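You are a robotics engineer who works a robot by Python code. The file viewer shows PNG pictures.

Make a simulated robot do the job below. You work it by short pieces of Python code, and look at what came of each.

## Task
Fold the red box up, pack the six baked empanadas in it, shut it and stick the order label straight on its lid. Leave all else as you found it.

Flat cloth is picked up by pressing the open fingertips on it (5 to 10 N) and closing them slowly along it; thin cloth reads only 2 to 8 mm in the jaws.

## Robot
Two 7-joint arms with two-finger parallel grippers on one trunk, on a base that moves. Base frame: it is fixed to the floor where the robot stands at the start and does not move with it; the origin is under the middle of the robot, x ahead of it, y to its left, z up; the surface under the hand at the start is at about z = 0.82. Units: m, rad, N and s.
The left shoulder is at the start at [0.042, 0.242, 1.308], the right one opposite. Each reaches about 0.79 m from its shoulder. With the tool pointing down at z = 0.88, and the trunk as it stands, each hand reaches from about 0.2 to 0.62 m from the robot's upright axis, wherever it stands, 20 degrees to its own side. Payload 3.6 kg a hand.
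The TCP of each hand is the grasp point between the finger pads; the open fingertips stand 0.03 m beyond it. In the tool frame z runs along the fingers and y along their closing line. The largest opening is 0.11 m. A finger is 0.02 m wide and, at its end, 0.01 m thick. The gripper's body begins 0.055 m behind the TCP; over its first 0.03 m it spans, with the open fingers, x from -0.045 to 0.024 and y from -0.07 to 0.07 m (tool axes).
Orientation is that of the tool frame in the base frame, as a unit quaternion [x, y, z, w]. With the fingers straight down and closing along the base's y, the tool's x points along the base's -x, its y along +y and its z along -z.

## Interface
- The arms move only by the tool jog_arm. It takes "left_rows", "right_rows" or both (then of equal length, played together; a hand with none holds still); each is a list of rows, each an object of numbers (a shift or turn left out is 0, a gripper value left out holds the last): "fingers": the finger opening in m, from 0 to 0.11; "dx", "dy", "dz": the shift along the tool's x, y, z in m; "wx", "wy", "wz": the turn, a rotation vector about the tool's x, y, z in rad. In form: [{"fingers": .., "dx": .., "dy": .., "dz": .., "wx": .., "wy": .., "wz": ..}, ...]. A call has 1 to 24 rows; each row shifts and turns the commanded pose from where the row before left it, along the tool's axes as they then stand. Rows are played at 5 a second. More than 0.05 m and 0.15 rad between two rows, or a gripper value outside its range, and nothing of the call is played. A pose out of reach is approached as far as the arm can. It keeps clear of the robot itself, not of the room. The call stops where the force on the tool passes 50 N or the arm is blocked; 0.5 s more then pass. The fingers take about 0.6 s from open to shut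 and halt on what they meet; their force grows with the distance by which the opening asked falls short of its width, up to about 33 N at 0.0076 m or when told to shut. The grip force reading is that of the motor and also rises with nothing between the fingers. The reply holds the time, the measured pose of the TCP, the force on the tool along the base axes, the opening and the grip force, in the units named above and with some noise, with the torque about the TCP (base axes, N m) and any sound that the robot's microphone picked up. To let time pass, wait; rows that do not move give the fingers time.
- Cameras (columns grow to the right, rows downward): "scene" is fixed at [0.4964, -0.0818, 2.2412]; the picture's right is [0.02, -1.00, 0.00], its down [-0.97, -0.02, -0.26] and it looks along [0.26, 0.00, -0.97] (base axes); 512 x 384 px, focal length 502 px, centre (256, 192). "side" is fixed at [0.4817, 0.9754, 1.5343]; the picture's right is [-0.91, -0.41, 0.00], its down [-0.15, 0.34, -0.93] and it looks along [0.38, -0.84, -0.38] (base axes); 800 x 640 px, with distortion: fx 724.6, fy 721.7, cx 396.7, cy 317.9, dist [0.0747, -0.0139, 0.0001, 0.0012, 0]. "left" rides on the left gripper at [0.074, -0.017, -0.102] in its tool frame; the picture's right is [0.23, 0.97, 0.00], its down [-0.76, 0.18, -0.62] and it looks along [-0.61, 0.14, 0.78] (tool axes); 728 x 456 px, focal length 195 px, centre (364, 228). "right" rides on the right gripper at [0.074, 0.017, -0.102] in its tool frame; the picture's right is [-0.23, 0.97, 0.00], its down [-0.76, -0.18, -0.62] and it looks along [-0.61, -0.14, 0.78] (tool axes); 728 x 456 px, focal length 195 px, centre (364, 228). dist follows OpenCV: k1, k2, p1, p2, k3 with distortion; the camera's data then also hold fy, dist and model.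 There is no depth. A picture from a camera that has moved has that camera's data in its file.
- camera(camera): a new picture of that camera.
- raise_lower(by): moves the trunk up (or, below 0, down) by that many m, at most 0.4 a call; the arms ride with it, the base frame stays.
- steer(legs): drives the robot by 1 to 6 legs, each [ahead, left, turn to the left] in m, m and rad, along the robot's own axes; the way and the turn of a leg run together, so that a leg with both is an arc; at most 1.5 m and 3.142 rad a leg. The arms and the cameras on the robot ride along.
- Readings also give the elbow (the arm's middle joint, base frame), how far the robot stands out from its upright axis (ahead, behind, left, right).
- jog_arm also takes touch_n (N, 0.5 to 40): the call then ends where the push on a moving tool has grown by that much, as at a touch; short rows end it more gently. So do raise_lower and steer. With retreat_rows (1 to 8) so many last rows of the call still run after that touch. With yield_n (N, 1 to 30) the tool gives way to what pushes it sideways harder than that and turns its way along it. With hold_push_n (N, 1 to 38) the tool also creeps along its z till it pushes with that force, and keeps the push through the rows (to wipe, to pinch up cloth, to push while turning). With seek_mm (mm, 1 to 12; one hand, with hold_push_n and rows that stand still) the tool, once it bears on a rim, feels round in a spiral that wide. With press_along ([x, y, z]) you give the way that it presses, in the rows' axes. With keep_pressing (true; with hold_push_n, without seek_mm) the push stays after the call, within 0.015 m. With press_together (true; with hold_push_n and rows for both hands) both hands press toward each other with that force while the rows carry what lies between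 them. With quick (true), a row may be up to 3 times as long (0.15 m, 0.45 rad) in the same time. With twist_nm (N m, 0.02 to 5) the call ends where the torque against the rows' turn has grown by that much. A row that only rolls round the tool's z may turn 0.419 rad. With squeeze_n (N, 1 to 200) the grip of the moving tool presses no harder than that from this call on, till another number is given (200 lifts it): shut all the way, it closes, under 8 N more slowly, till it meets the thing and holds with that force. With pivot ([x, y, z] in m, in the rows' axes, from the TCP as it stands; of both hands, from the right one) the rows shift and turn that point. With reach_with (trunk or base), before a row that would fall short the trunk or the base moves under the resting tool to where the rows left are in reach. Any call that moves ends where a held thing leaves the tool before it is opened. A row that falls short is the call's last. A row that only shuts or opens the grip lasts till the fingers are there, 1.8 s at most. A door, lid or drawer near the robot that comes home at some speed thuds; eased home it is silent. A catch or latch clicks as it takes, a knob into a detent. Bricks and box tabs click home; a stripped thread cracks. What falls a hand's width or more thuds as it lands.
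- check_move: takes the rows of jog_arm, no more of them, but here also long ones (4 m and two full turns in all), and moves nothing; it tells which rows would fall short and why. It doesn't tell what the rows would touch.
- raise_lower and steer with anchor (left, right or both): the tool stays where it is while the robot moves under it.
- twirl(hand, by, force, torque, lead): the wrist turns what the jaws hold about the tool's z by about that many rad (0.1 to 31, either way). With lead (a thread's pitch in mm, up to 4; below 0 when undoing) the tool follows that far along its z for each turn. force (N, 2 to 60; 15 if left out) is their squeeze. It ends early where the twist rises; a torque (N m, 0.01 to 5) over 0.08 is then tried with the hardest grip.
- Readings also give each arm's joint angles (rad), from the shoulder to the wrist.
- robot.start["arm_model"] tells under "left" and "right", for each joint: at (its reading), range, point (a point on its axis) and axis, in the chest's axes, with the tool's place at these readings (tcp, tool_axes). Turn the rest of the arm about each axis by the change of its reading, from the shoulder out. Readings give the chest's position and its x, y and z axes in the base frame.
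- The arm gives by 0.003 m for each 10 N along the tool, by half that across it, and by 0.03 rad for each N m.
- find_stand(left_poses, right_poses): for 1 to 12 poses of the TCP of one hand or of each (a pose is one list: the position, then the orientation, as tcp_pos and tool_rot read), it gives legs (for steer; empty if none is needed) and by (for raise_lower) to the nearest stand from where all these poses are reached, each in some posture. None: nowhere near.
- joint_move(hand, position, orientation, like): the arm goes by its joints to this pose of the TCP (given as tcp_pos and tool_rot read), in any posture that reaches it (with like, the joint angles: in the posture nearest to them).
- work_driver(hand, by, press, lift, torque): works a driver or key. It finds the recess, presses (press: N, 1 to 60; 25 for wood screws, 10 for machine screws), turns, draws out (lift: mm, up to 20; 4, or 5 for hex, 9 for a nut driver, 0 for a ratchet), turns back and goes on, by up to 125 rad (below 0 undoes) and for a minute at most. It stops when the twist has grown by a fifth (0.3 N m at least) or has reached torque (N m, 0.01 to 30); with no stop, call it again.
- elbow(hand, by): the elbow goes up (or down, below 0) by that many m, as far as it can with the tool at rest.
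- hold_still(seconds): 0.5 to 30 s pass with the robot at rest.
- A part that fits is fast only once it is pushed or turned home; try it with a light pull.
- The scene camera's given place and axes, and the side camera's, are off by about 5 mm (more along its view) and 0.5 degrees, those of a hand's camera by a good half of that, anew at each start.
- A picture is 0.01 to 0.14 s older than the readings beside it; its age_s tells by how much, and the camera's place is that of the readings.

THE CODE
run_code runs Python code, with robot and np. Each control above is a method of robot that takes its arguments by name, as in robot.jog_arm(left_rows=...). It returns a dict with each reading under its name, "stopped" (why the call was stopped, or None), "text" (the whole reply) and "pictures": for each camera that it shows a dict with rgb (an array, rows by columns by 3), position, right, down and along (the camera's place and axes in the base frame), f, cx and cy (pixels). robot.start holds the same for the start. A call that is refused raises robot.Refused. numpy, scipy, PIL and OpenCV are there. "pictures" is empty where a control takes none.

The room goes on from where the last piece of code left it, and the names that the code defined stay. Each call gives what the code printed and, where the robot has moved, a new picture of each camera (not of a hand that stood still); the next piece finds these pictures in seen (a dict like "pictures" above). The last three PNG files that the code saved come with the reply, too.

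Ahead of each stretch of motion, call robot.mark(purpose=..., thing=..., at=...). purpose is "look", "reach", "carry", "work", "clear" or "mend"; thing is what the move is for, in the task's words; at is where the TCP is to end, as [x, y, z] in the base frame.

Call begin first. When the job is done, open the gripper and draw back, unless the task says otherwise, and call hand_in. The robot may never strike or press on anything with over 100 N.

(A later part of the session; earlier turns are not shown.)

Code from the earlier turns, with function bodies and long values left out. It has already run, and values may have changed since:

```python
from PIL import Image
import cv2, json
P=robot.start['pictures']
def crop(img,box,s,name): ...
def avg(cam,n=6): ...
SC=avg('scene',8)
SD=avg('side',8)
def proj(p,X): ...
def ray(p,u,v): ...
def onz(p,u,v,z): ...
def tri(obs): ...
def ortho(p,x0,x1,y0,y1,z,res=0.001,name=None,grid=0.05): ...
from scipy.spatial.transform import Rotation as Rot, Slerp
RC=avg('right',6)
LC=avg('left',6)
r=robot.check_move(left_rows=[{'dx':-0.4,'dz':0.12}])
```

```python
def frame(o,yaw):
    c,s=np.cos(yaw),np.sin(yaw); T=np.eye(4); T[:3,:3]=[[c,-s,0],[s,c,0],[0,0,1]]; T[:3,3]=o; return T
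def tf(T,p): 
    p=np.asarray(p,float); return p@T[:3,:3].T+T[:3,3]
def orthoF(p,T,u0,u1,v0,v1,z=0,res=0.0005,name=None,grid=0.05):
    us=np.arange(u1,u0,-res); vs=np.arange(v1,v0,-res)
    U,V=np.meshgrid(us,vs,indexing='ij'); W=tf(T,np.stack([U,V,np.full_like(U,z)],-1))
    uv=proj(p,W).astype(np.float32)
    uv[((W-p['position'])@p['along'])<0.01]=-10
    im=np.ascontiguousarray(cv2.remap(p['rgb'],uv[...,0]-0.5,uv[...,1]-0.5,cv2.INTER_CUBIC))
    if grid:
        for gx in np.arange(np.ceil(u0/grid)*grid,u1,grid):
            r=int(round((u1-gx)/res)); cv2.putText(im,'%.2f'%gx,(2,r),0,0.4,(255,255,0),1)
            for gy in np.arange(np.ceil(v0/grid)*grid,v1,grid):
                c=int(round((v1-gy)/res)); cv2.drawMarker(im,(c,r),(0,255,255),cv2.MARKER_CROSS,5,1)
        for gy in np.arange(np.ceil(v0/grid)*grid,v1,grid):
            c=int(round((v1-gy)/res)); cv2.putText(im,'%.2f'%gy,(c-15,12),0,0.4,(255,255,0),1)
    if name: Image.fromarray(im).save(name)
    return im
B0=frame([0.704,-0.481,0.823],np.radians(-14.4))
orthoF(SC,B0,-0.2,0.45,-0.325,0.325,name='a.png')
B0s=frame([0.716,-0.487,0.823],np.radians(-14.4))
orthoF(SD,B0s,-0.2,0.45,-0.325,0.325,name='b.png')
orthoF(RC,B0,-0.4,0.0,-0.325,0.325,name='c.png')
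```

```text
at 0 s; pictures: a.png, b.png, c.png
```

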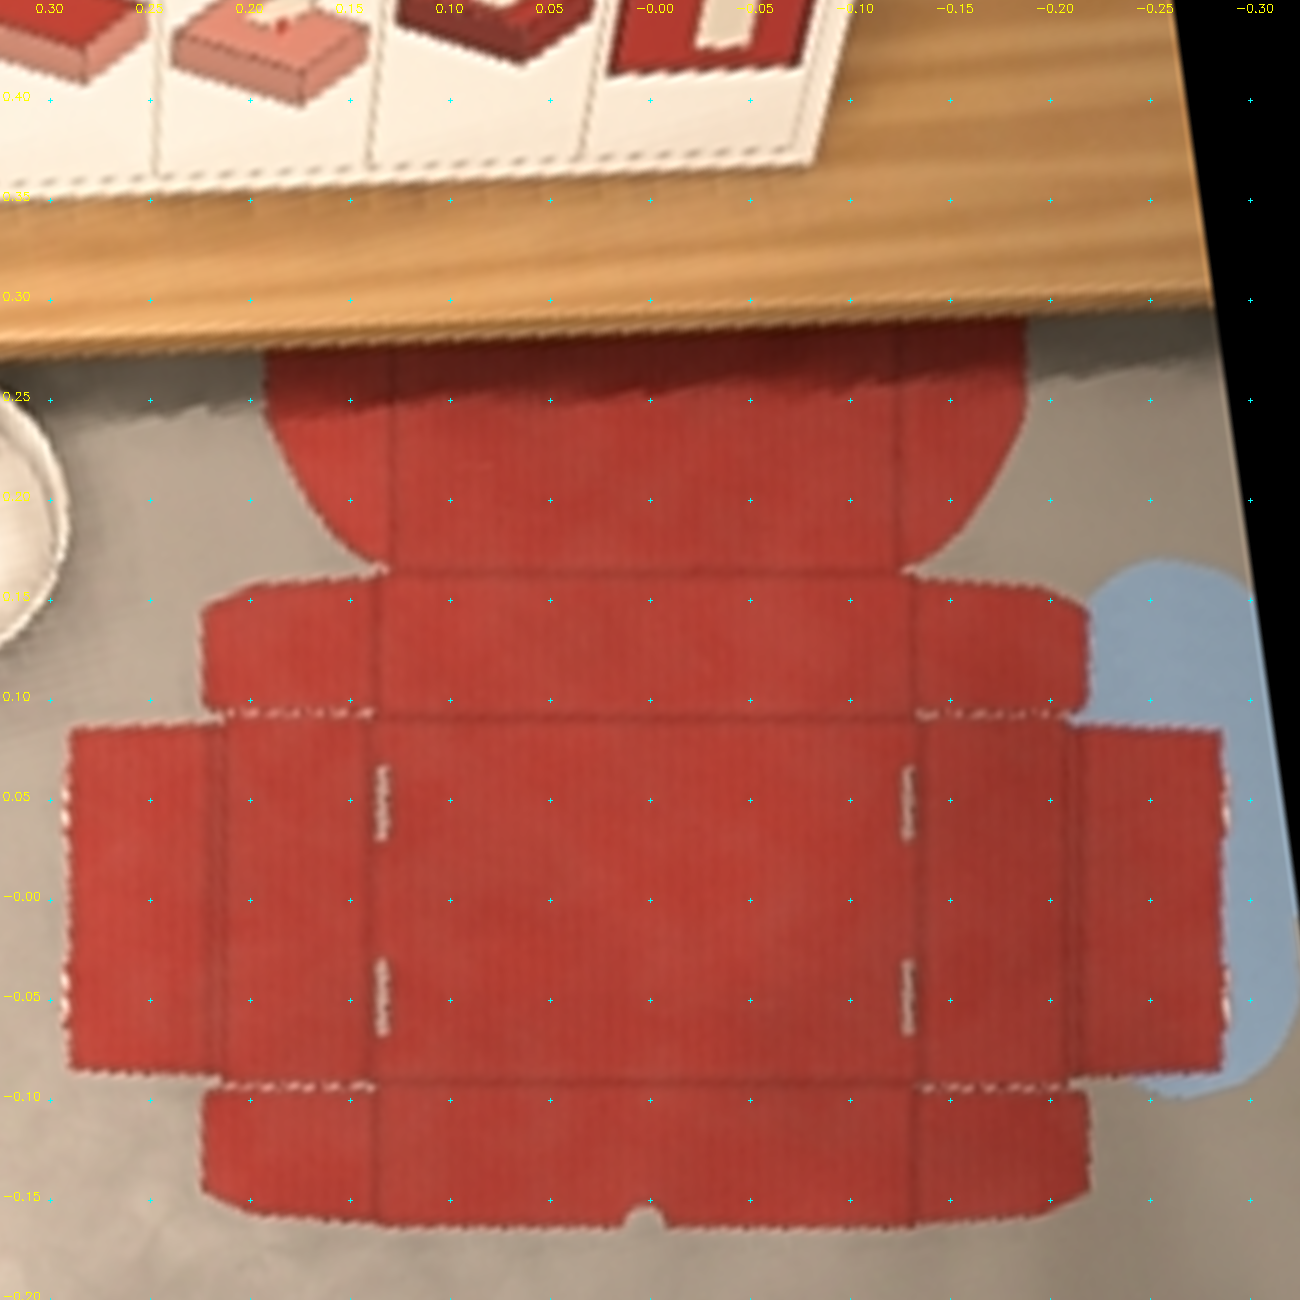

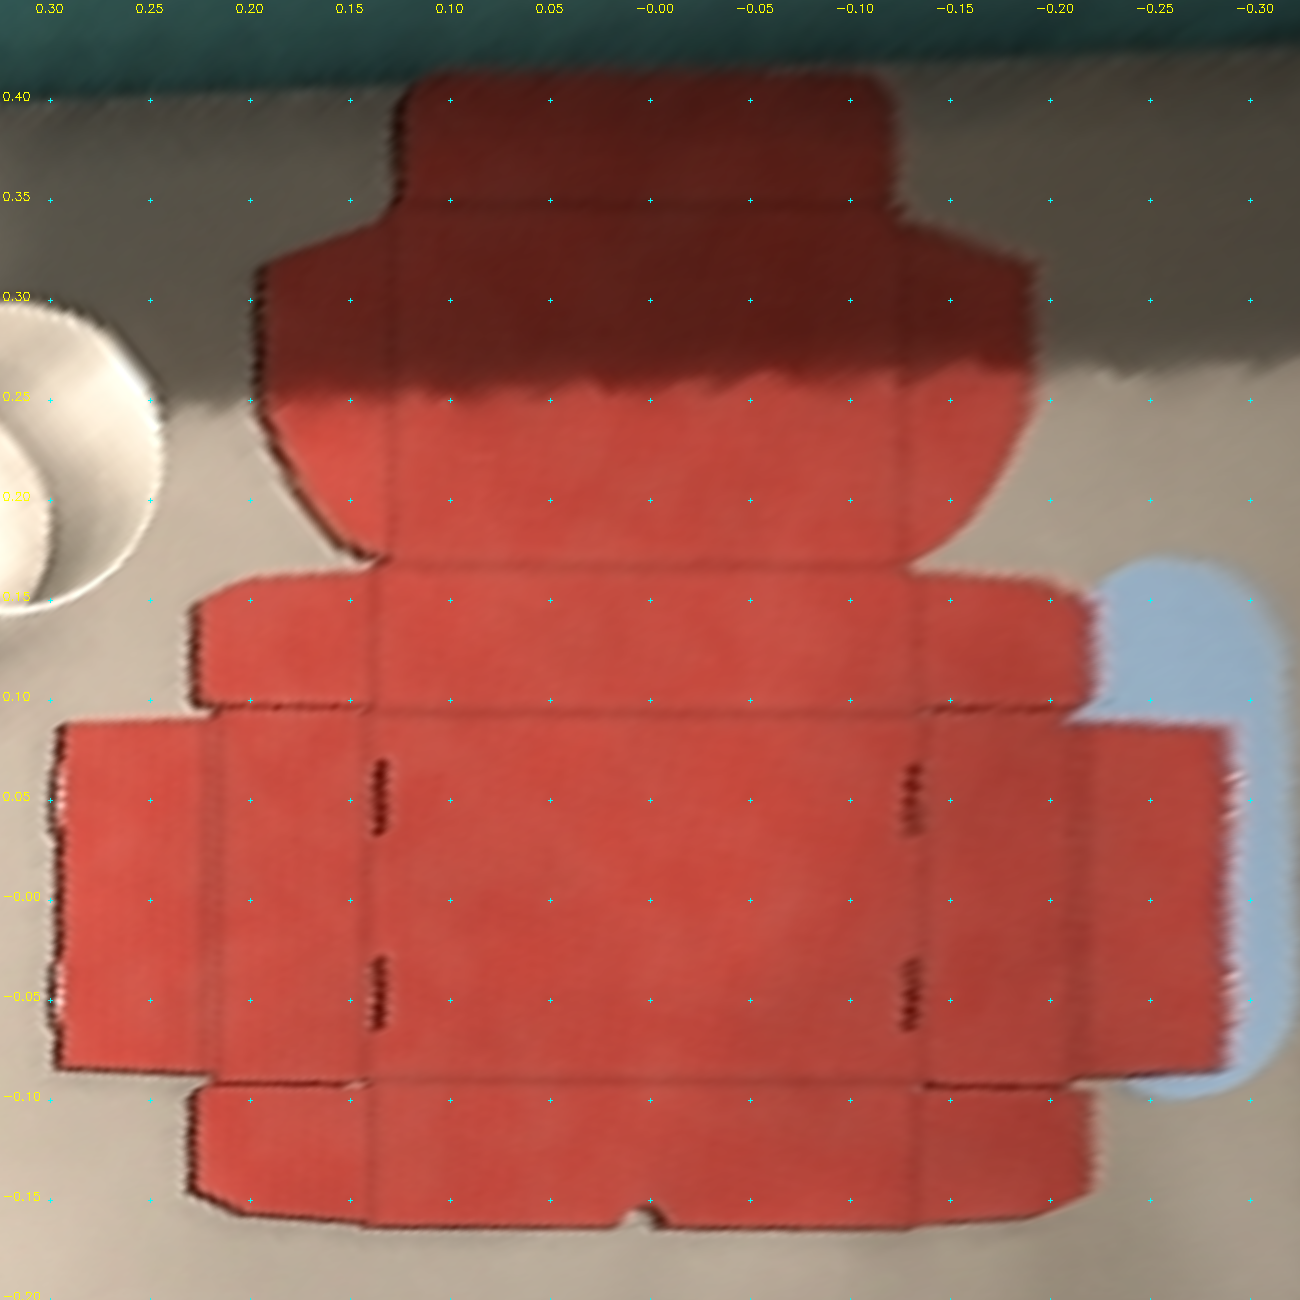

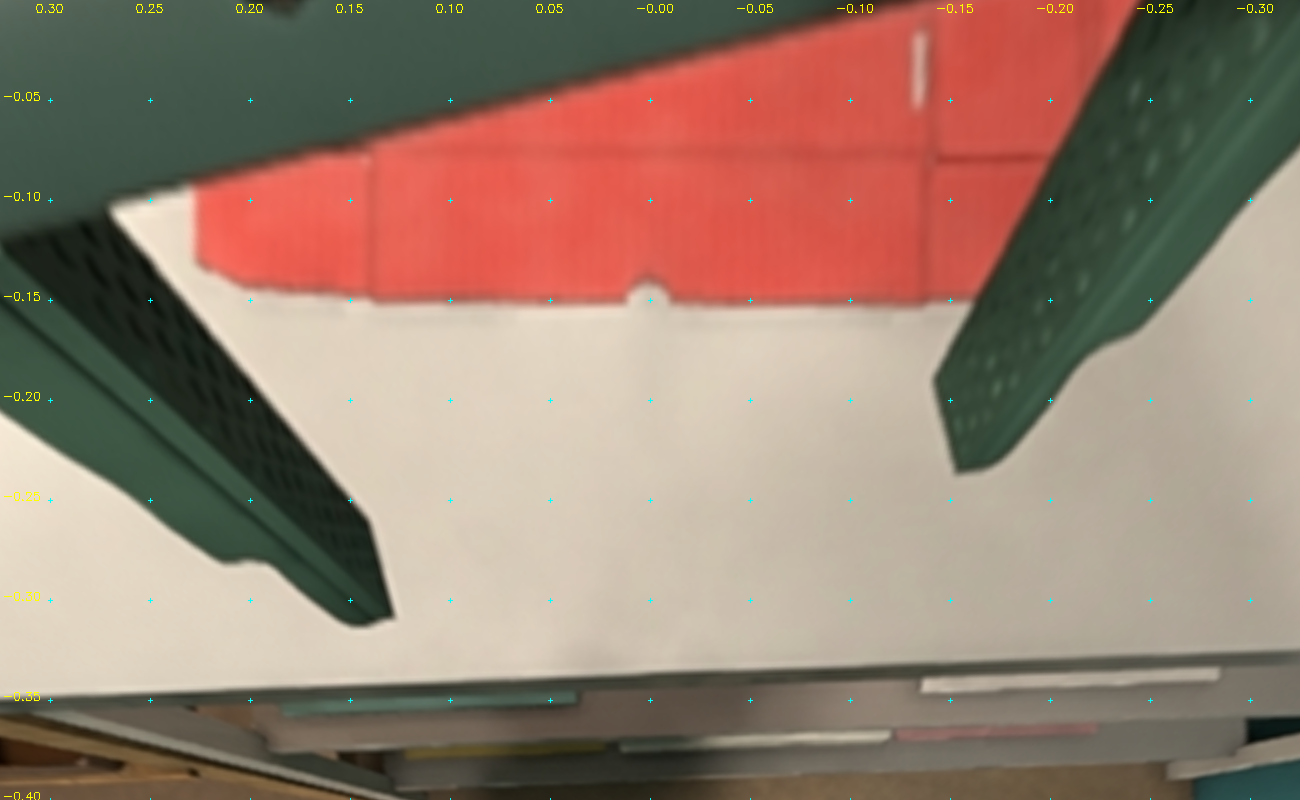

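```python
AM=robot.start['arm_model']
def rv(v): return Rot.from_rotvec(v).as_matrix()
def fk(h,q):
    m=AM[h]; R=np.eye(3); t=np.zeros(3); pts=[]; axs=[]
    for i in range(7):
        a=np.array(m['axis'][i]); a=a/np.linalg.norm(a); p=np.array(m['point'][i])
        pts.append(R@p+t); axs.append(R@a)
        Ri=rv(a*(q[i]-m['at'][i])); t=R@(p-Ri@p)+t; R=R@Ri
    Rt=Rot.from_matrix(np.array(m['tool_axes']).T).as_matrix()
    return R@np.array(m['tcp'])+t, R@Rt, np.array(pts), np.array(axs)
def chestT(r):
    T=np.eye(4); T[:3,:3]=Rot.from_matrix(np.array(r['chest axes']).T).as_matrix(); T[:3,3]=r['chest position']; return T
S0=robot.start
for h in ('left','right'):
    p,R,pts,_=fk(h,S0[h+'_joint angles']); C=chestT(S0)
    print(h,tf(C,p),S0[h+'_tcp_pos'],tf(C,pts[3]),tf(C,pts[1]),tf(C,pts[5]))
r=S0; print(np.array(r['chest axes']))
```

```text
left [0.38643815 0.33020875 1.0012136 ] [0.3873, 0.3304, 1.0008] [0.15742816 0.50722291 1.18712468] [0.04167619 0.2422     1.30771603] [0.38650194 0.33030554 1.19116809]
right [ 0.35484382 -0.39523276  1.04085626] [0.3549, -0.397, 1.0415] [ 0.10459423 -0.47555033  1.10948475] [ 0.04167619 -0.2412      1.30771603] [ 0.35493543 -0.39555017  1.23080444]
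[[ 0.9982  0.     -0.0607]
 [ 0.      1.      0.    ]
 [ 0.0607  0.      0.9982]]
at 0 s; pictures: none, as the robot has not moved
```

```python
from scipy.interpolate import PchipInterpolator
ZT=0.825
TB=frame([0,0,ZT],np.radians(-12.0)); TB[:3,3]=np.array([0.708,-0.481,ZT])-TB[:3,0]*0.345
def inv(T): return np.linalg.inv(T)
def Rx(d): return rv([np.radians(d),0,0])
def Ry(d): return rv([0,np.radians(d),0])
def Rz(d): return rv([0,0,np.radians(d)])
DOWN=np.diag([-1.,1,-1])
def ori(fwd=0,left=0,yaw=0,roll=0):
    # fingers lean forward by fwd, to the left by left; roll about the tool axis (ccw from above), yaw about vertical
    return Rz(yaw)@Rx(left)@Ry(-fwd)@Rz(roll)@DOWN
TIP=np.array([0,0,0.03])
def pose(F,p,R,w=None,pt=TIP):
    Rw=F[:3,:3]@R; return (tf(F,p)-Rw@np.asarray(pt,float),Rw,w)
def ik(h,C,p,R,q0=None,n=1):
    Ci=inv(C); pc=tf(Ci,p); Rc=Ci[:3,:3]@R; lim=np.array(AM[h]['range']); best=None
    for k in range(n):
        q=np.array(q0 if (q0 is not None and k==0) else np.random.uniform(lim[:,0],lim[:,1])); qs=q.copy()
        for it in range(80):
            pp,RR,pts,axs=fk(h,q); e=np.r_[pc-pp,0.2*Rot.from_matrix(Rc@RR.T).as_rotvec()]
            if np.linalg.norm(e)<1e-4: break
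            J=np.vstack([np.cross(axs,pp-pts).T,0.2*axs.T])
            free=np.ones(7,bool)
            for _ in range(2):
                Jf=J*free; dq=Jf.T@np.linalg.solve(Jf@Jf.T+2e-4*np.eye(6),e)
                free&=~(((q>=lim[:,1]-1e-6)&(dq>0))|((q<=lim[:,0]+1e-6)&(dq<0)))
            dq*=min(1,0.3/np.abs(dq).max()) if np.abs(dq).max()>0 else 1
            q=np.clip(q+dq,lim[:,0],lim[:,1])
        err=np.linalg.norm(e)
        if best is None or err<best[0]-1e-4: best=(err,q,tf(C,pts[3]))
        if err<2e-4: break
    return best
def chest_at(U,V,dz=0,yaw=0):
    T=TB@frame([U,V,-ZT],np.radians(yaw)); C=chestT(S0).copy(); C[2,3]+=dz; return T@C
Bn=TB@frame([0.11,0.11,0],0); Bs=TB@frame([0.345,0,0],np.radians(-2.4))
tests=[('left',Bs,[-0.04,0.06,0],ori(15,-10)),('left',Bn,[-0.04,0.06,0],ori(15,-10)),
('right',Bn,[-0.17,-0.07,0],ori(25,0)),('right',Bn,[-0.17,-0.07,0],ori(20,20)),('right',Bn,[0.27,-0.2,0],ori(15,25)),('right',Bn,[0.27,-0.2,0],ori(0,25)),
('right',Bn,[0.09,-0.10,0.1],ori(0,50)),('right',Bn,[0,-0.3,0],ori(0,25)),('left',Bn,[0,0.3,0],ori(0,-25)),('right',Bn,[0,-0.1,0.15],ori(0,25)),('right',Bn,[0,-0.13,0.02],ori(0,0))]
for dz in (0,-0.1,-0.18):
    C=chest_at(-0.32,0.08,dz)
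    print(dz)
    for h,F,p,R in tests:
        P_=pose(F,p,R); e,q,el=ik(h,C,P_[0],P_[1],S0[h+'_joint angles'],1)
        print('  ',h,p,round(e,3),np.round(q,2),np.round(tf(inv(TB),el),2))
```

```text
0
   left [-0.04, 0.06, 0] 0.031 [ 1.05 -0.18 -1.17  0.41  1.14 -1.02  0.85] [-0.02  0.2   0.35]
   left [-0.04, 0.06, 0] 0.0 [ 0.45  0.48 -1.02  1.81  0.91 -1.58  1.52] [-0.15  0.44  0.22]
   right [-0.17, -0.07, 0] 0.0 [-0.6  -0.4  -0.44  2.02  2.13  1.27  3.  ] [-0.43 -0.03  0.24]
   right [-0.17, -0.07, 0] 0.0 [-0.56 -0.38 -0.22  2.11  2.66  1.41  2.71] [-0.42 -0.04  0.23]
   right [0.27, -0.2, 0] 0.061 [ 1.04 -0.11  0.69  0.37  2.75  1.19  2.51] [ 0.01 -0.18  0.36]
   right [0.27, -0.2, 0] 0.104 [ 1.1  -0.09  0.57  0.33  2.72  1.44  2.5 ] [ 0.02 -0.17  0.38]
   right [0.09, -0.1, 0.1] 0.0 [ 0.65 -0.2   0.34  1.15  2.86  2.25  2.27] [-0.08 -0.11  0.24]
   right [0, -0.3, 0] 0.0 [0.33 0.12 0.24 1.4  2.82 2.25 2.15] [-0.17 -0.21  0.19]
   left [0, 0.3, 0] 0.0 [ 0.48  0.81 -0.65  1.3   1.81 -1.5   0.52] [-0.16  0.54  0.29]
   right [0, -0.1, 0.15] 0.0 [ 0.46  0.02 -0.27  1.81  2.63  2.66  2.58] [-0.13 -0.16  0.21]
   right [0, -0.13, 0.02] 0.0 [ 0.38 -0.06 -0.39  1.5   2.37  2.3   2.7 ] [-0.15 -0.13  0.2 ]
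-0.1
   left [-0.04, 0.06, 0] 0.0 [ 1.2  -0.24 -0.92  0.38  1.13 -1.31  0.87] [-0.    0.23  0.27]
   left [-0.04, 0.06, 0] 0.0 [ 0.64  0.55 -1.05  2.07  1.23 -1.9   1.8 ] [-0.11  0.46  0.16]
   right [-0.17, -0.07, 0] 0.0 [-0.19  0.02 -0.89  2.3   1.84  2.23  3.  ] [-0.34 -0.15  0.08]
   right [-0.17, -0.07, 0] 0.0 [-0.45 -0.19 -0.47  2.41  2.38  1.9   2.82] [-0.4  -0.09  0.11]
   right [0.27, -0.2, 0] 0.026 [ 1.17 -0.08  0.58  0.39  2.69  1.41  2.54] [ 0.02 -0.18  0.3 ]
   right [0.27, -0.2, 0] 0.073 [ 1.22 -0.08  0.53  0.35  2.63  1.66  2.48] [ 0.03 -0.17  0.32]
   right [0.09, -0.1, 0.1] 0.0 [ 0.69 -0.14  0.18  1.39  2.83  2.55  2.36] [-0.07 -0.12  0.15]
   right [0, -0.3, 0] 0.0 [0.36 0.3  0.09 1.67 2.83 2.61 2.2 ] [-0.16 -0.26  0.11]
   left [0, 0.3, 0] 0.0 [ 0.55  0.99 -0.64  1.57  1.98 -1.65  0.78] [-0.17  0.57  0.23]
   right [0, -0.1, 0.15] 0.0 [ 0.73  0.2  -0.43  1.9   2.86  2.83  2.81] [-0.07 -0.21  0.16]
   right [0, -0.13, 0.02] 0.0 [ 0.63  0.18 -0.68  1.71  2.49  2.75  2.73] [-0.09 -0.2   0.13]
-0.18
   left [-0.04, 0.06, 0] 0.0 [ 1.23 -0.13 -0.9   0.72  1.24 -1.63  1.13] [0.01 0.26 0.2 ]
   left [-0.04, 0.06, 0] 0.0 [ 0.86  0.57 -1.06  2.19  1.55 -2.11  2.05] [-0.07  0.47  0.12]
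   right [-0.17, -0.07, 0] 0.0 [-0.12 -0.15 -0.92  2.45  1.24  2.82  2.33] [-0.32 -0.09 -0.  ]
   right [-0.17, -0.07, 0] 0.018 [ 0.1   0.14 -0.8   2.51  2.15  2.64  3.  ] [-0.25 -0.18 -0.01]
   right [0.27, -0.2, 0] 0.007 [ 1.34 -0.02  0.43  0.26  2.75  1.51  2.6 ] [ 0.03 -0.17  0.25]
   right [0.27, -0.2, 0] 0.057 [ 1.32 -0.08  0.51  0.39  2.53  1.85  2.45] [ 0.03 -0.17  0.27]
   right [0.09, -0.1, 0.1] 0.0 [ 0.8  -0.08  0.08  1.48  2.83  2.74  2.43] [-0.05 -0.14  0.09]
   right [0, -0.3, 0] 0.0 [ 0.46  0.46 -0.    1.8   2.86  2.86  2.23] [-0.14 -0.3   0.06]
   left [0, 0.3, 0] 0.0 [ 0.68  1.09 -0.64  1.7   2.15 -1.79  0.96] [-0.17  0.59  0.19]
   right [0, -0.1, 0.15] 0.033 [ 0.87  0.19 -0.43  1.96  2.86  2.86  2.9 ] [-0.04 -0.21  0.11]
   right [0, -0.13, 0.02] 0.0 [ 0.93  0.33 -0.87  1.81  2.83  2.83  2.96] [-0.04 -0.24  0.12]
at 0 s; pictures: none, as the robot has not moved
```

```python
ST=dict(robot.start); CMD={}; LOG=[]
def meas(h,r=None):
    r=r or ST; return np.array(r[h+'_tcp_pos'],float),Rot.from_quat(r[h+'_tool_rot']).as_matrix()
def sync(*hs):
    for h in hs or ('left','right'): CMD[h]=meas(h)
def upd(r):
    for k,v in r.items():
        if k!='pictures': ST[k]=v
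    LOG.append(r.get('text')); return r
def show(F=None,hs=('left','right')):
    F=TB if F is None else F; Fi=inv(F)
    for h in hs:
        p,R=meas(h); e=Rot.from_matrix(R@CMD[h][1].T).magnitude()
        print(h,'tip',np.round(tf(Fi,p+R@TIP),4),'z',np.round(Fi[:3,:3]@R[:,2],2),'err',np.round(Fi[:3,:3]@(p-CMD[h][0])*1000,1),round(e,3),'F',np.round(Fi[:3,:3]@ST[h+'_ft_force'],1),'T',np.round(Fi[:3,:3]@ST[h+'_ft_torque'],2),'w',ST[h+'_width'],'g',ST[h+'_gripper_force'],'q',np.round(ST[h+'_joint angles'],2))
    extra=[l for l in ST['text'].split('\n') if not l.startswith(('left_','right_','t:','chest','stands out','robot x','trunk travel'))]
    print('t',ST['t'],'stopped',ST['stopped'],extra)
sync()
def mkrows(paths,step=0.035,astep=0.12,ease=True,start=None):
    hs=list(paths); n=len(paths[hs[0]]); K={}
    for h in hs:
        s=(start or CMD)[h]; w0=ST[h+'_width']; ws=[None]+[x[2] for x in paths[h]]
        K[h]=(np.array([s[0]]+[x[0] for x in paths[h]]),Rot.from_matrix([s[1]]+[x[1] for x in paths[h]]),ws)
    steps=np.broadcast_to(step,(n,))
    seg=np.array([max(max(np.linalg.norm(K[h][0][i+1]-K[h][0][i])/steps[i],(K[h][1][i+1]*K[h][1][i].inv()).magnitude()/astep,1e-3) for h in hs) for i in range(n)])
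    T=np.r_[0,np.cumsum(seg)]; N=max(1,int(np.ceil(T[-1]-1e-6)))+(1 if ease and T[-1]>2 else 0)
    while True:
        if ease and N>3:
            d=np.ones(N); d[0]=d[-1]=0.5; ts=np.cumsum(d)/d.sum()*T[-1]
        else: ts=np.arange(1,N+1)/N*T[-1]
        ts=np.minimum(ts,T[-1]); out={}; poses={}; ok=True
        for h in hs:
            ps=PchipInterpolator(T,K[h][0])(ts) if n>1 else K[h][0][0]+np.outer(ts/T[-1],K[h][0][1]-K[h][0][0])
            Rs=Slerp(T,K[h][1])(ts).as_matrix(); p,R=K[h][0][0],K[h][1][0].as_matrix(); rows=[]; last=0
            for t,p2,R2 in zip(ts,ps,Rs):
                d=R.T@(p2-p); w=Rot.from_matrix(R.T@R2).as_rotvec()
                if np.linalg.norm(d)>0.0495 or np.linalg.norm(w)>0.148: ok=False
                row=dict(zip(('dx','dy','dz','wx','wy','wz'),[float(x) for x in np.r_[d,w]]))
                i=min(n,int(np.searchsorted(T,t-1e-9)))
                for j in range(last+1,i+1):
                    if K[h][2][j] is not None: row['fingers']=float(K[h][2][j])
                last=max(last,i); rows.append(row); p,R=p2,R2
            out[h]=rows; poses[h]=list(zip(ps,Rs))
        if ok: return out,poses
        N+=1
def chk(L=None,R=None,**k):
    paths={h:v for h,v in (('left',L),('right',R)) if v}; kw={}
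    for h,v in paths.items():
        p,Rm=CMD[h]; rows=[]
        for x in v:
            row=dict(zip(('dx','dy','dz','wx','wy','wz'),[float(a) for a in np.r_[Rm.T@(x[0]-p),Rot.from_matrix(Rm.T@x[1]).as_rotvec()]]))
            if x[2] is not None: row['fingers']=float(x[2])
            rows.append(row); p,Rm=x[0],x[1]
        kw[h+'_rows']=rows
    t=robot.check_move(**kw)['text']; print('check:',t); return t
def go(L=None,R=None,step=0.035,astep=0.12,ease=True,still=0,**kw):
    paths={h:v for h,v in (('left',L),('right',R)) if v}
    rows,poses=mkrows(paths,step,astep,ease)
    for h in rows:
        rows[h]+=[{'dx':0.0}]*still; poses[h]+=[poses[h][-1]]*still
    N=len(next(iter(rows.values()))); nch=int(np.ceil(N/24)); cut=np.linspace(0,N,nch+1).round().astype(int)
    for a,b in zip(cut[:-1],cut[1:]):
        r=upd(robot.jog_arm(**{h+'_rows':rows[h][a:b] for h in rows},**kw))
        for h in rows: CMD[h]=poses[h][b-1]
        if r['stopped'] or 'hold_push_n' in kw or 'yield_n' in kw: sync(*rows)
        if r['stopped']: break
    return r
def base_to(U,V,yaw=0):
    x,y,th=ST['robot x, y, heading']; g=tf(TB,[U,V,0]); d=Rz(np.degrees(-th))@np.array([g[0]-x,g[1]-y,0]); dth=np.radians(-12+yaw)-th
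    if abs(dth)>1e-4:
        A=np.array([[np.sin(dth),-(1-np.cos(dth))],[1-np.cos(dth),np.sin(dth)]])/dth; d=np.linalg.solve(A,d[:2])
    return [float(d[0]),float(d[1]),float(dth)]
def where():
    x,y,th=ST['robot x, y, heading']; print('base',np.round(tf(inv(TB),[x,y,0])[:2],3),round(np.degrees(th)+12,2),'chest',np.round(tf(inv(TB),ST['chest position']),3),ST['stands out'])
where(); leg=base_to(-0.305,0.10); print(leg)
robot.mark(purpose='reach',thing='red box',at=[float(x) for x in tf(TB,[0.31,-0.06,0.03])])
upd(robot.steer(legs=[leg])); sync(); show(); where()
```

```text
base [-0.445  0.321] 11.83 chest [-0.426  0.328  0.484] [0.438, 0.274, 0.583, 0.552]
[0.1162026877203497, -0.23478225552928791, -0.20643951023931956]
left tip [0.0784 0.4265 0.1468] z [-0. -0. -1.] err [0. 0. 0.] 0.0 F [ 0.1  0.9 -0.4] T [-0.    0.01  0.02] w 0.1101 g 0.2 q [ 0.71  1.08 -0.83  2.    1.83 -1.99  1.41]
right tip [ 0.0478 -0.3007  0.1849] z [-0. -0. -1.] err [0. 0. 0.] 0.0 F [ 0.1 -0.8 -0.8] T [0.03 0.02 0.  ] w 0.1101 g 0.0 q [0.23 0.85 0.02 2.07 2.83 2.86 2.25]
t 2.2 stopped None []
base [-0.308  0.098] 0.03 chest [-0.285  0.096  0.485] [0.439, 0.318, 0.583, 0.553]
at 2 s; pictures: scene, right, left, side
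```

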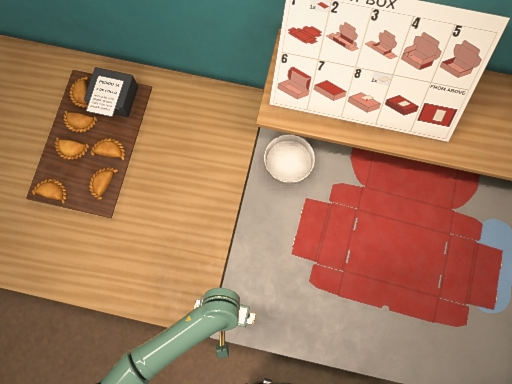

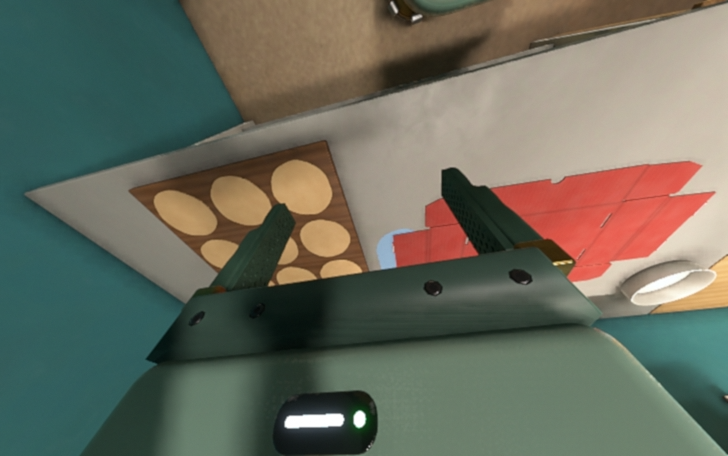

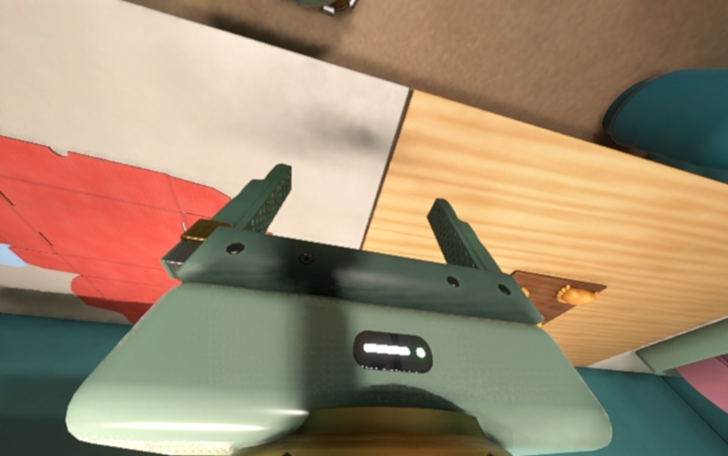

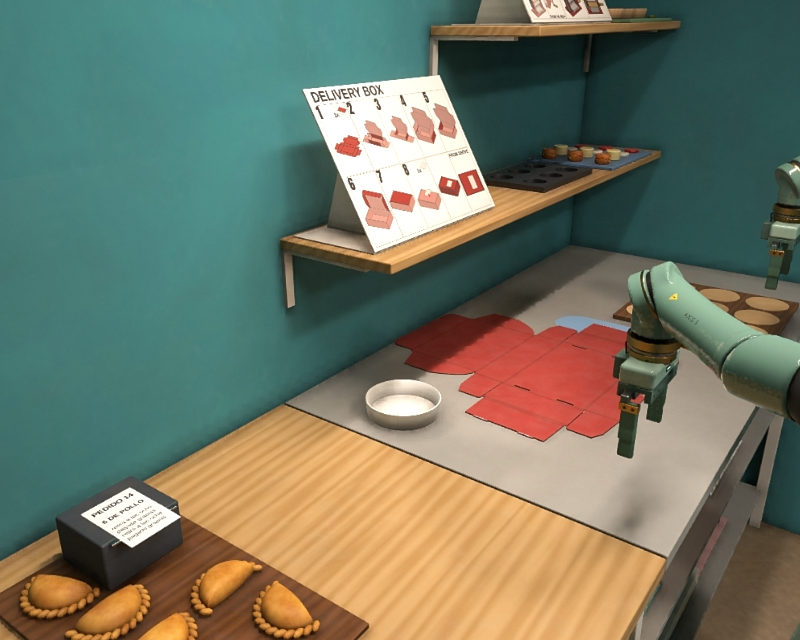

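```python
OBS=[('right',RC),('left',LC),('right',avg('right',4)),('left',avg('left',4))]
EDGE=np.array([0.01,0,0.03])
Bs=TB@frame([0.345,0,0],np.radians(-2.4))
path=[pose(Bs,[-0.12,-0.12,0.09],ori(12,0),0.06,EDGE),pose(Bs,[-0.04,-0.06,0.018],ori(20,0),0.06,EDGE)]
t=chk(R=path+[pose(Bs,[-0.04,-0.06,0.0],ori(20,0),0.06,EDGE)])
```

```text
check: every row is in reach
at 2 s; pictures: scene, side
```

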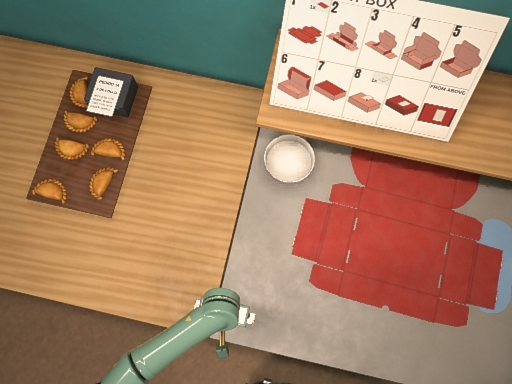

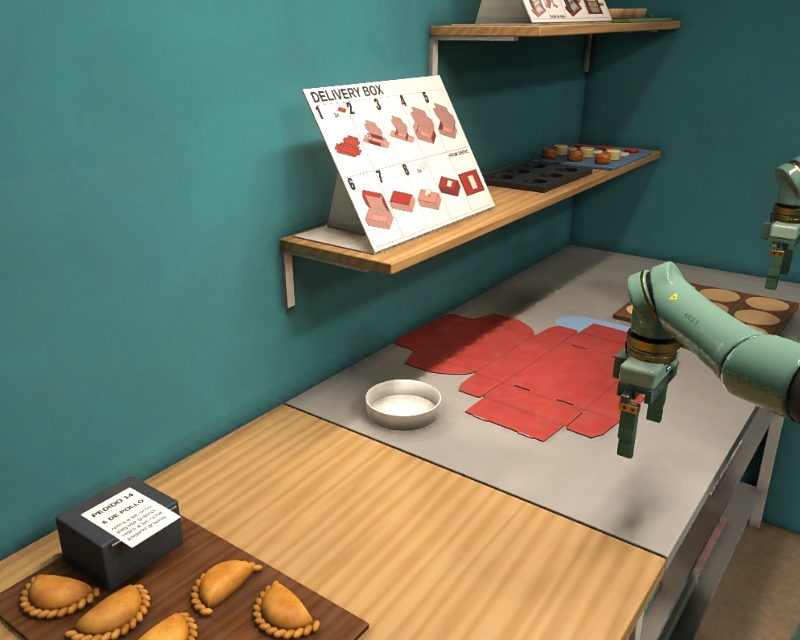

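```python
robot.mark(purpose='reach',thing='red box',at=[float(x) for x in path[-1][0]])
r=go(R=path,step=0.04); show(); print(r['pictures'].keys())
```

```text
left tip [0.0796 0.4269 0.1464] z [ 0. -0. -1.] err [ 1.2  0.3 -0.4] 0.002 F [-0.4 -0.4  0. ] T [ 0.01  0.04 -0.01] w 0.1101 g 0.0 q [ 0.71  1.08 -0.83  2.    1.83 -1.99  1.41]
right tip [ 0.3114 -0.058   0.0223] z [ 0.34 -0.01 -0.94] err [-0.6  0.5  0.9] 0.007 F [ 0.1 -0.2  0.8] T [ 0.01  0.   -0.01] w 0.0605 g 0.1 q [ 0.74 -0.2   0.07  0.86  2.49  1.42  2.86]
t 5.5 stopped None ["right joints allow a turn about the tool's z of: [0.175, -6.109]"]
dict_keys([])
at 5 s; pictures: scene, right, side
```

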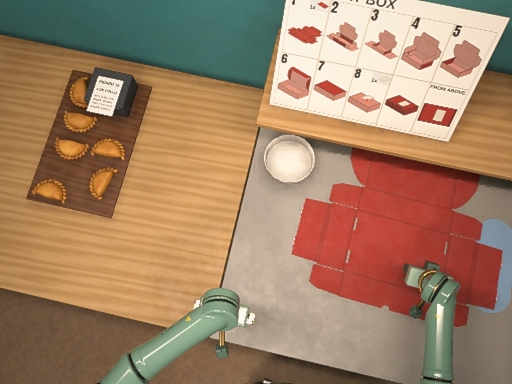

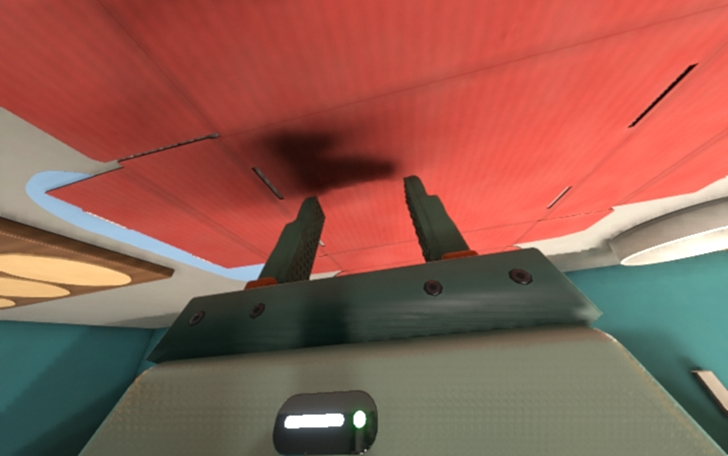

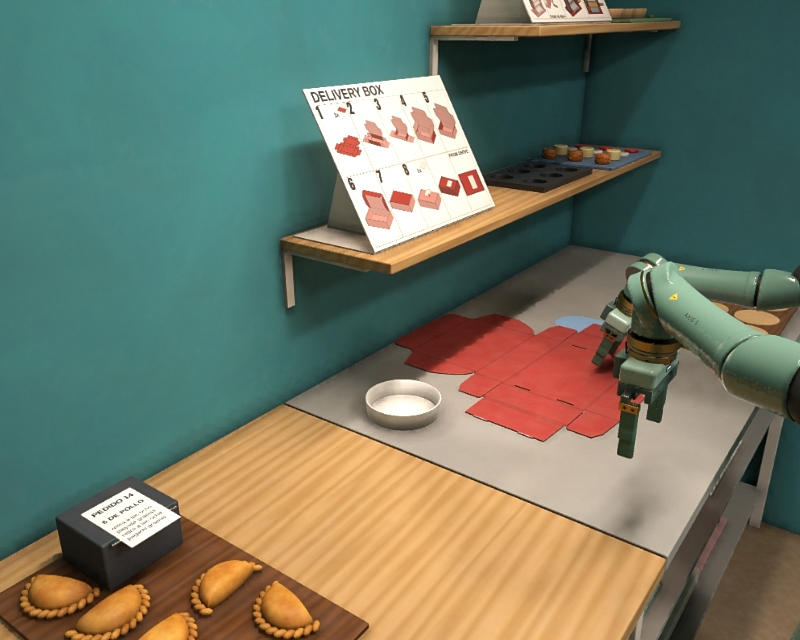

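```python
OBS.append(('right',avg('right',4)))
go(R=[pose(Bs,[-0.04,-0.06,-0.012],ori(20,0),None,EDGE)],step=0.003,ease=False,touch_n=4); show()
p,R=meas('right'); print('edge z',(p+R@EDGE)[2])
```

```text
left tip [0.0795 0.4268 0.1464] z [ 0. -0. -1.] err [ 1.   0.2 -0.4] 0.002 F [-0.7  0.8  0.5] T [ 0.04 -0.02  0.  ] w 0.1101 g 0.1 q [ 0.71  1.08 -0.83  2.    1.83 -1.99  1.41]
right tip [ 0.3116 -0.0576  0.001 ] z [ 0.34 -0.01 -0.94] err [0. 0. 0.] 0.0 F [ 1.3 -0.5  1. ] T [ 0.01 -0.03  0.04] w 0.0605 g 0.0 q [ 0.76 -0.22  0.15  0.77  2.47  1.31  2.88]
t 7.8 stopped stopped in row 9 (right hand): the force on the tool changed by as much as was asked; the commanded pose now lies on the row's line, as far along as the tool got ["right joints allow a turn about the tool's z of: [0.175, -6.109]", "stopped in row 9 (right hand): the force on the tool changed by as much as was asked; the commanded pose now lies on the row's line, as far along as the tool got"]
edge z 0.8225920908001432
at 8 s; pictures: scene, right, side
```

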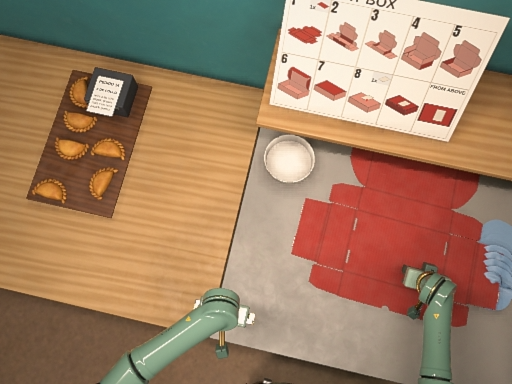

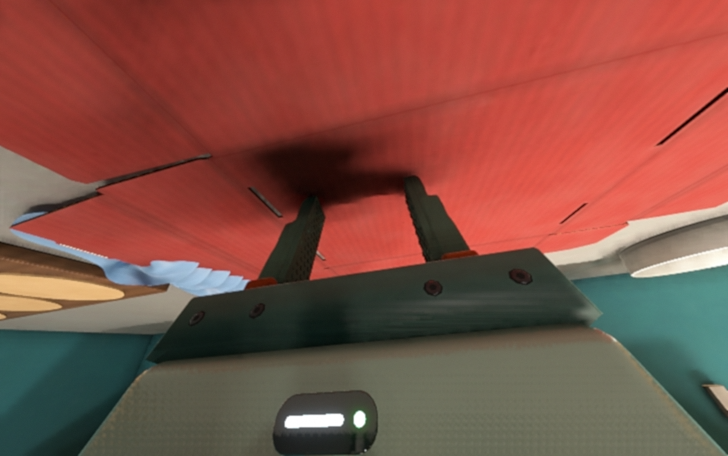

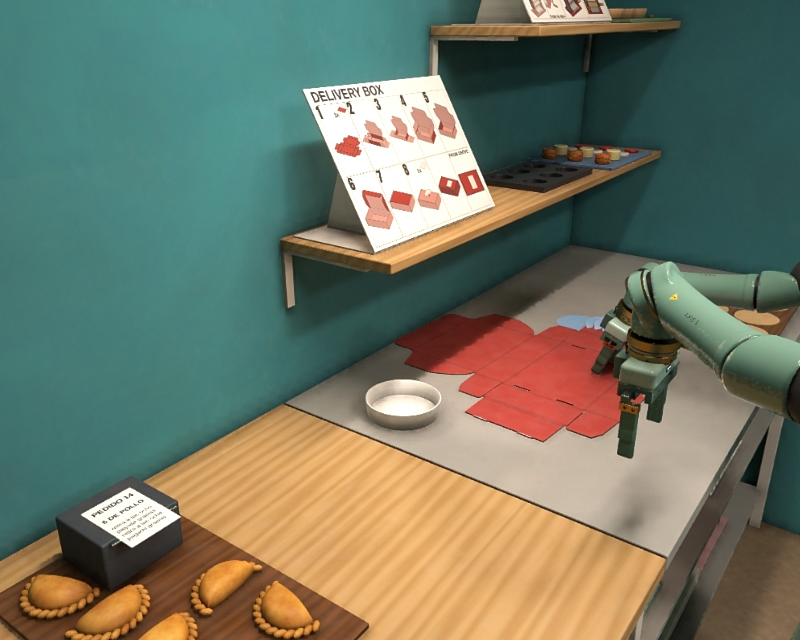

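```python
s1=avg('scene',4); r1=avg('right',4); d1=avg('side',4)
def cr(img,box,s): 
    im=Image.fromarray(img).crop(box); return np.array(im.resize((int(im.width*s),int(im.height*s)),Image.LANCZOS))
Image.fromarray(np.hstack([cr(SC['rgb'],(440,200,512,330),8),cr(s1['rgb'],(440,200,512,330),8)])).save('a.png')
Image.fromarray(np.vstack([cr(OBS[-1][1]['rgb'],(0,140,300,310),4),cr(r1['rgb'],(0,140,300,310),4)])).save('b.png')
Image.fromarray(np.vstack([cr(SD['rgb'],(530,300,640,350),10),cr(d1['rgb'],(530,300,640,350),10)])).save('c.png')
```

```text
at 8 s; pictures: a.png, b.png, c.png
```

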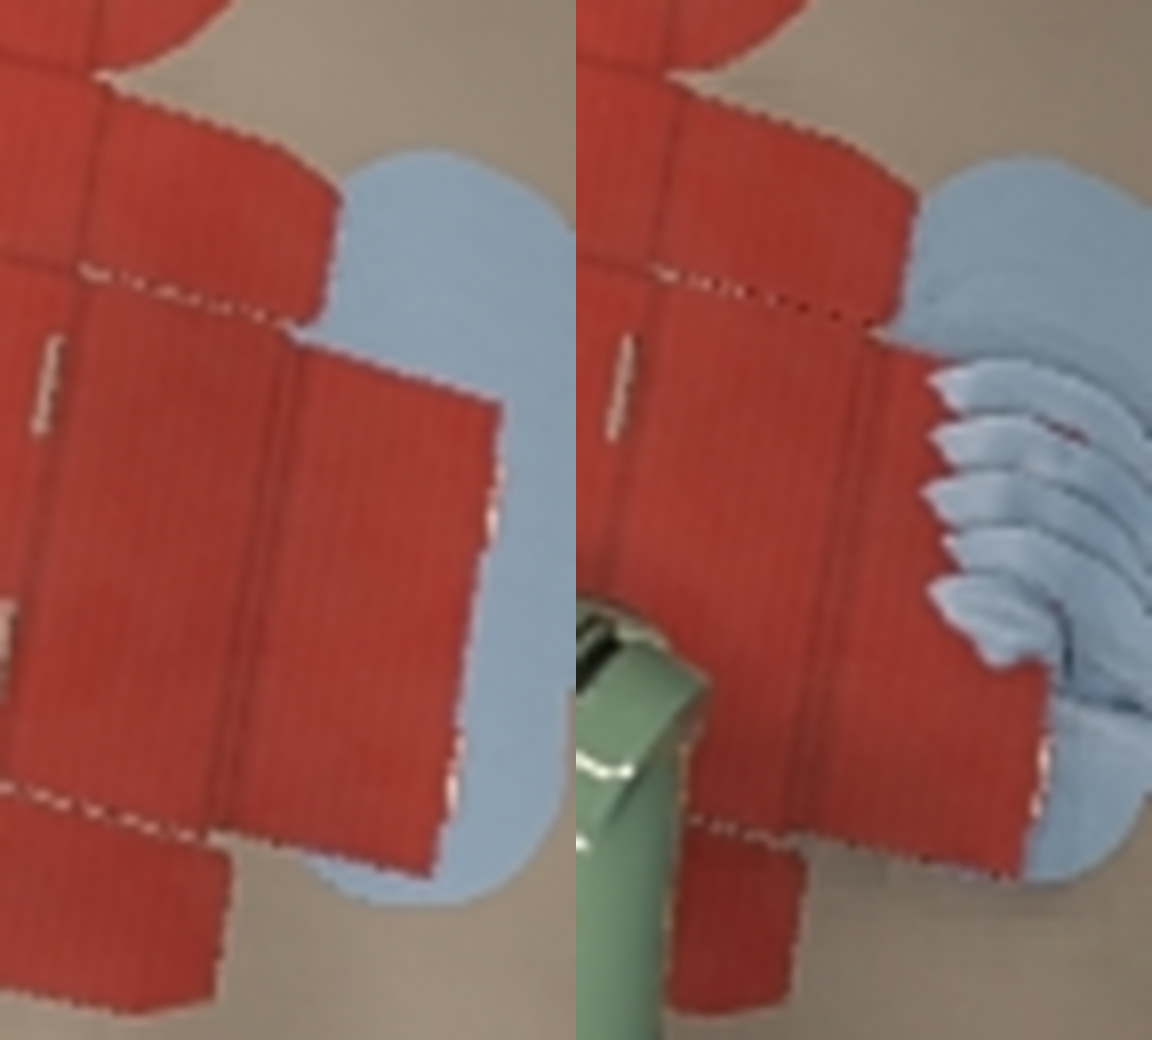

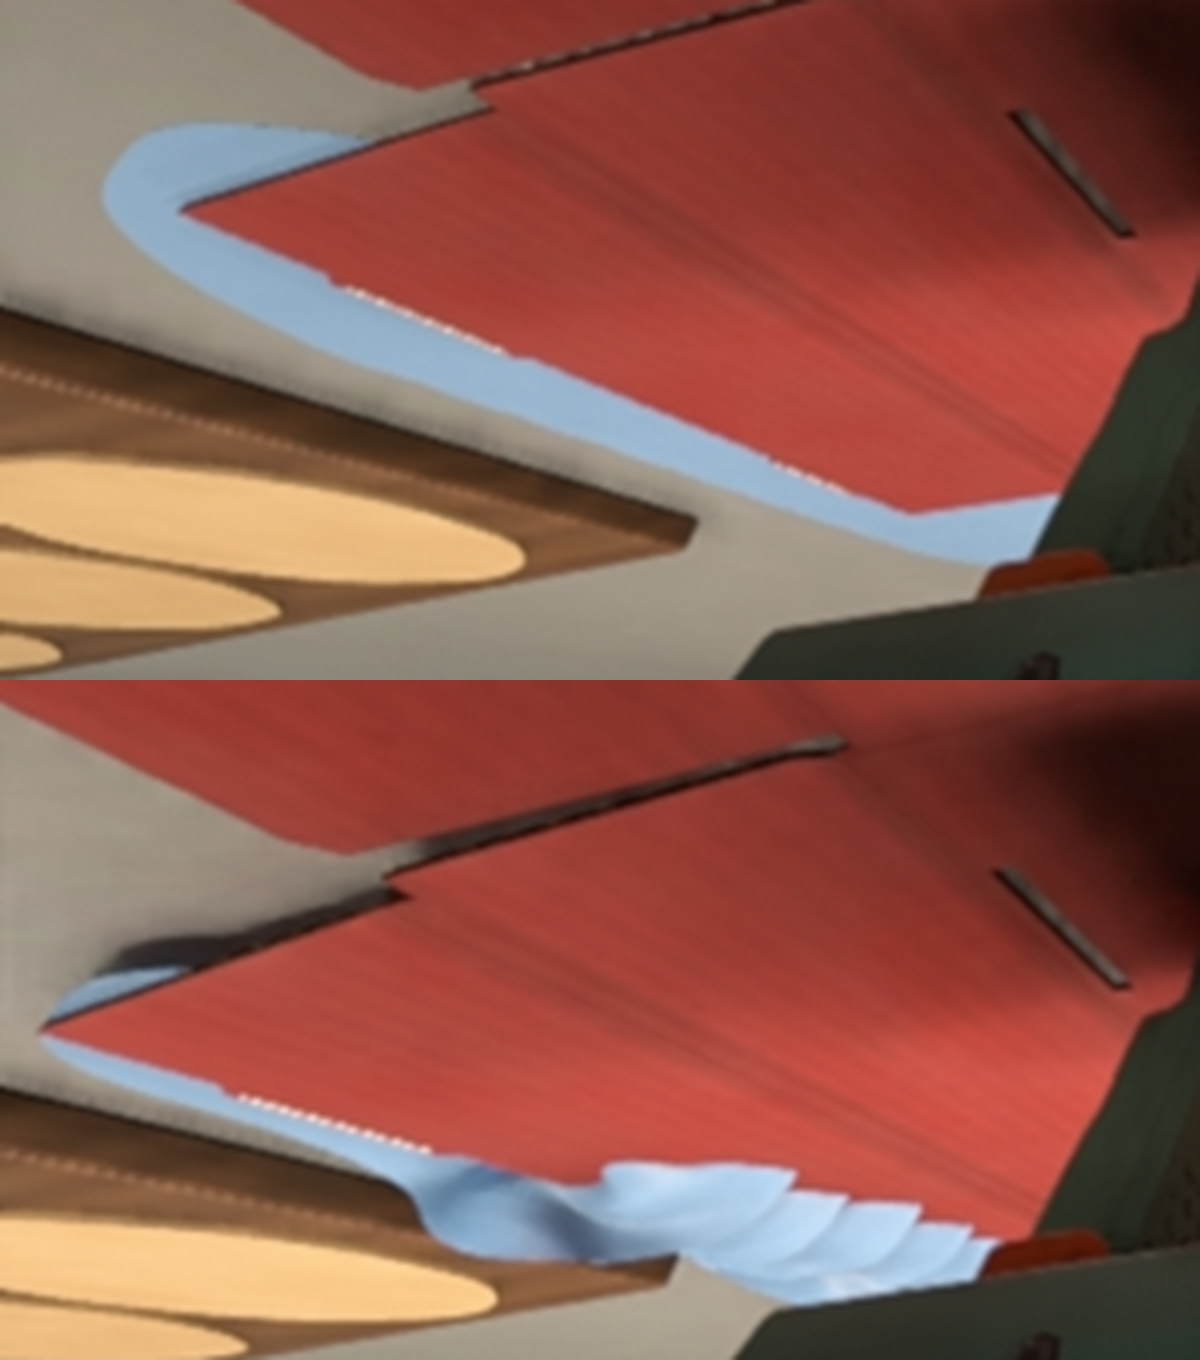

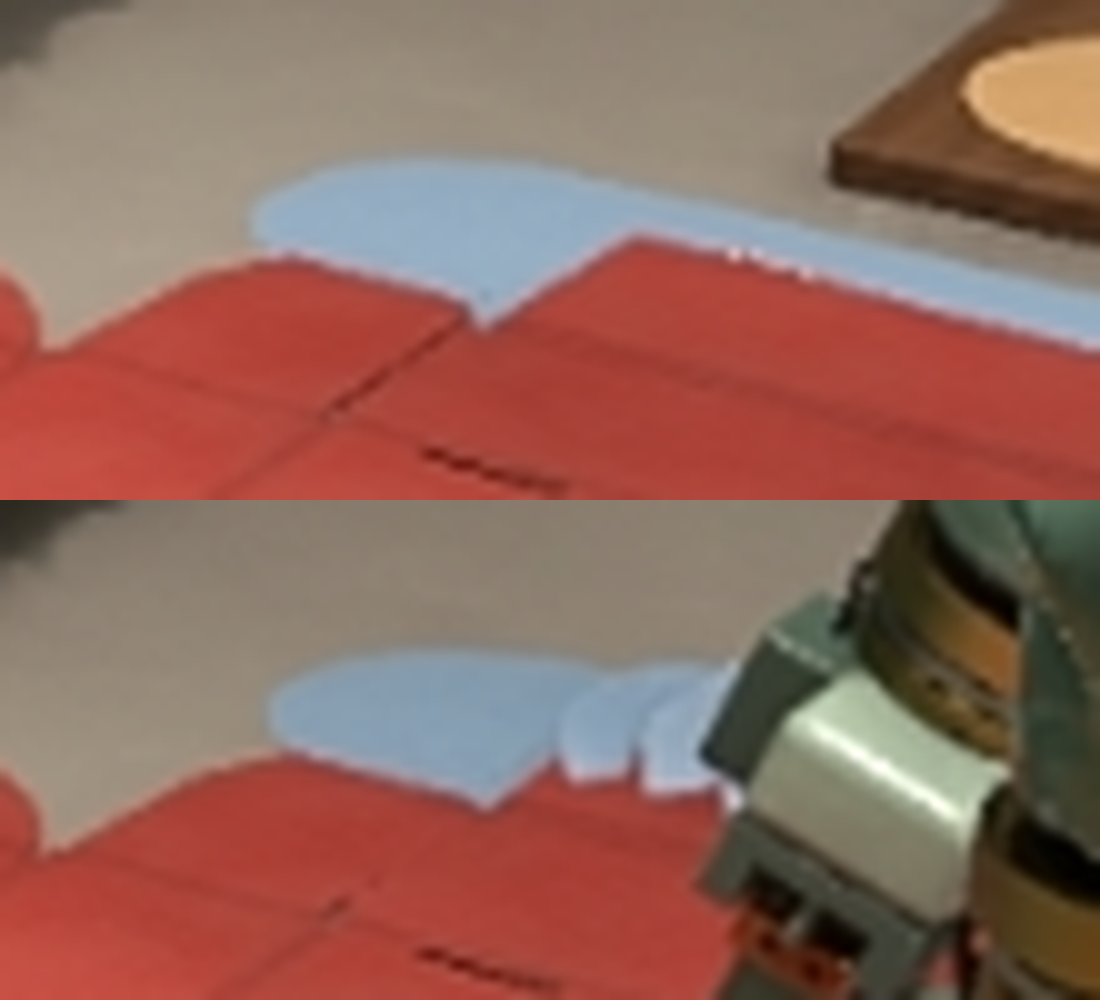

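```python
def shifted(h,d,F=None,w=None):
    F=TB if F is None else F; return (CMD[h][0]+F[:3,:3]@np.array(d,float),CMD[h][1],w)
def along(h,d,F=None):
    F=TB if F is None else F; v=CMD[h][1].T@(F[:3,:3]@np.array(d,float)); return [float(x) for x in v/np.linalg.norm(v)]
def hold(h,n,rows=3,d=(0,0,-1),**kw):
    r=upd(robot.jog_arm(**{h+'_rows':[{'dx':0.0}]*rows},hold_push_n=n,press_along=along(h,d),**kw)); sync(h); return r
tgt=shifted('right',[0,0.03,0],Bs)
robot.mark(purpose='work',thing='red box',at=[float(x) for x in tgt[0]])
hold('right',8,3); show(hs=['right'])
go(R=[shifted('right',[0,0.03,0],Bs)],step=0.005,hold_push_n=8,press_along=along('right',[0,0,-1]),keep_pressing=True); show(hs=['right'])
s2=avg('scene',3); r2=avg('right',3)
Image.fromarray(np.hstack([cr(s1['rgb'],(440,200,512,330),8),cr(s2['rgb'],(440,200,512,330),8)])).save('a.png')
crop(r2['rgb'],(0,140,300,330),4,'b.png')
```

```text
right tip [ 0.3115 -0.0576  0.0009] z [ 0.34 -0.01 -0.94] err [0. 0. 0.] 0.0 F [-0.9 -0.9  7.7] T [-0.04  0.01  0.04] w 0.0605 g 0.1 q [ 0.76 -0.22  0.15  0.76  2.47  1.3   2.88]
t 8.8 stopped None ["right joints allow a turn about the tool's z of: [0.175, -6.109]"]
right tip [ 0.3126 -0.0283  0.0019] z [ 0.35 -0.01 -0.94] err [0. 0. 0.] 0.0 F [-0.2 -3.6  8. ] T [-0.07 -0.   -0.09] w 0.0604 g 0.2 q [ 0.8  -0.26  0.15  0.68  2.43  1.26  2.97]
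t 10.6 stopped None ["right joints allow a turn about the tool's z of: [0.0, -6.109]"]
at 11 s; pictures: scene, right, side, a.png, b.png
```

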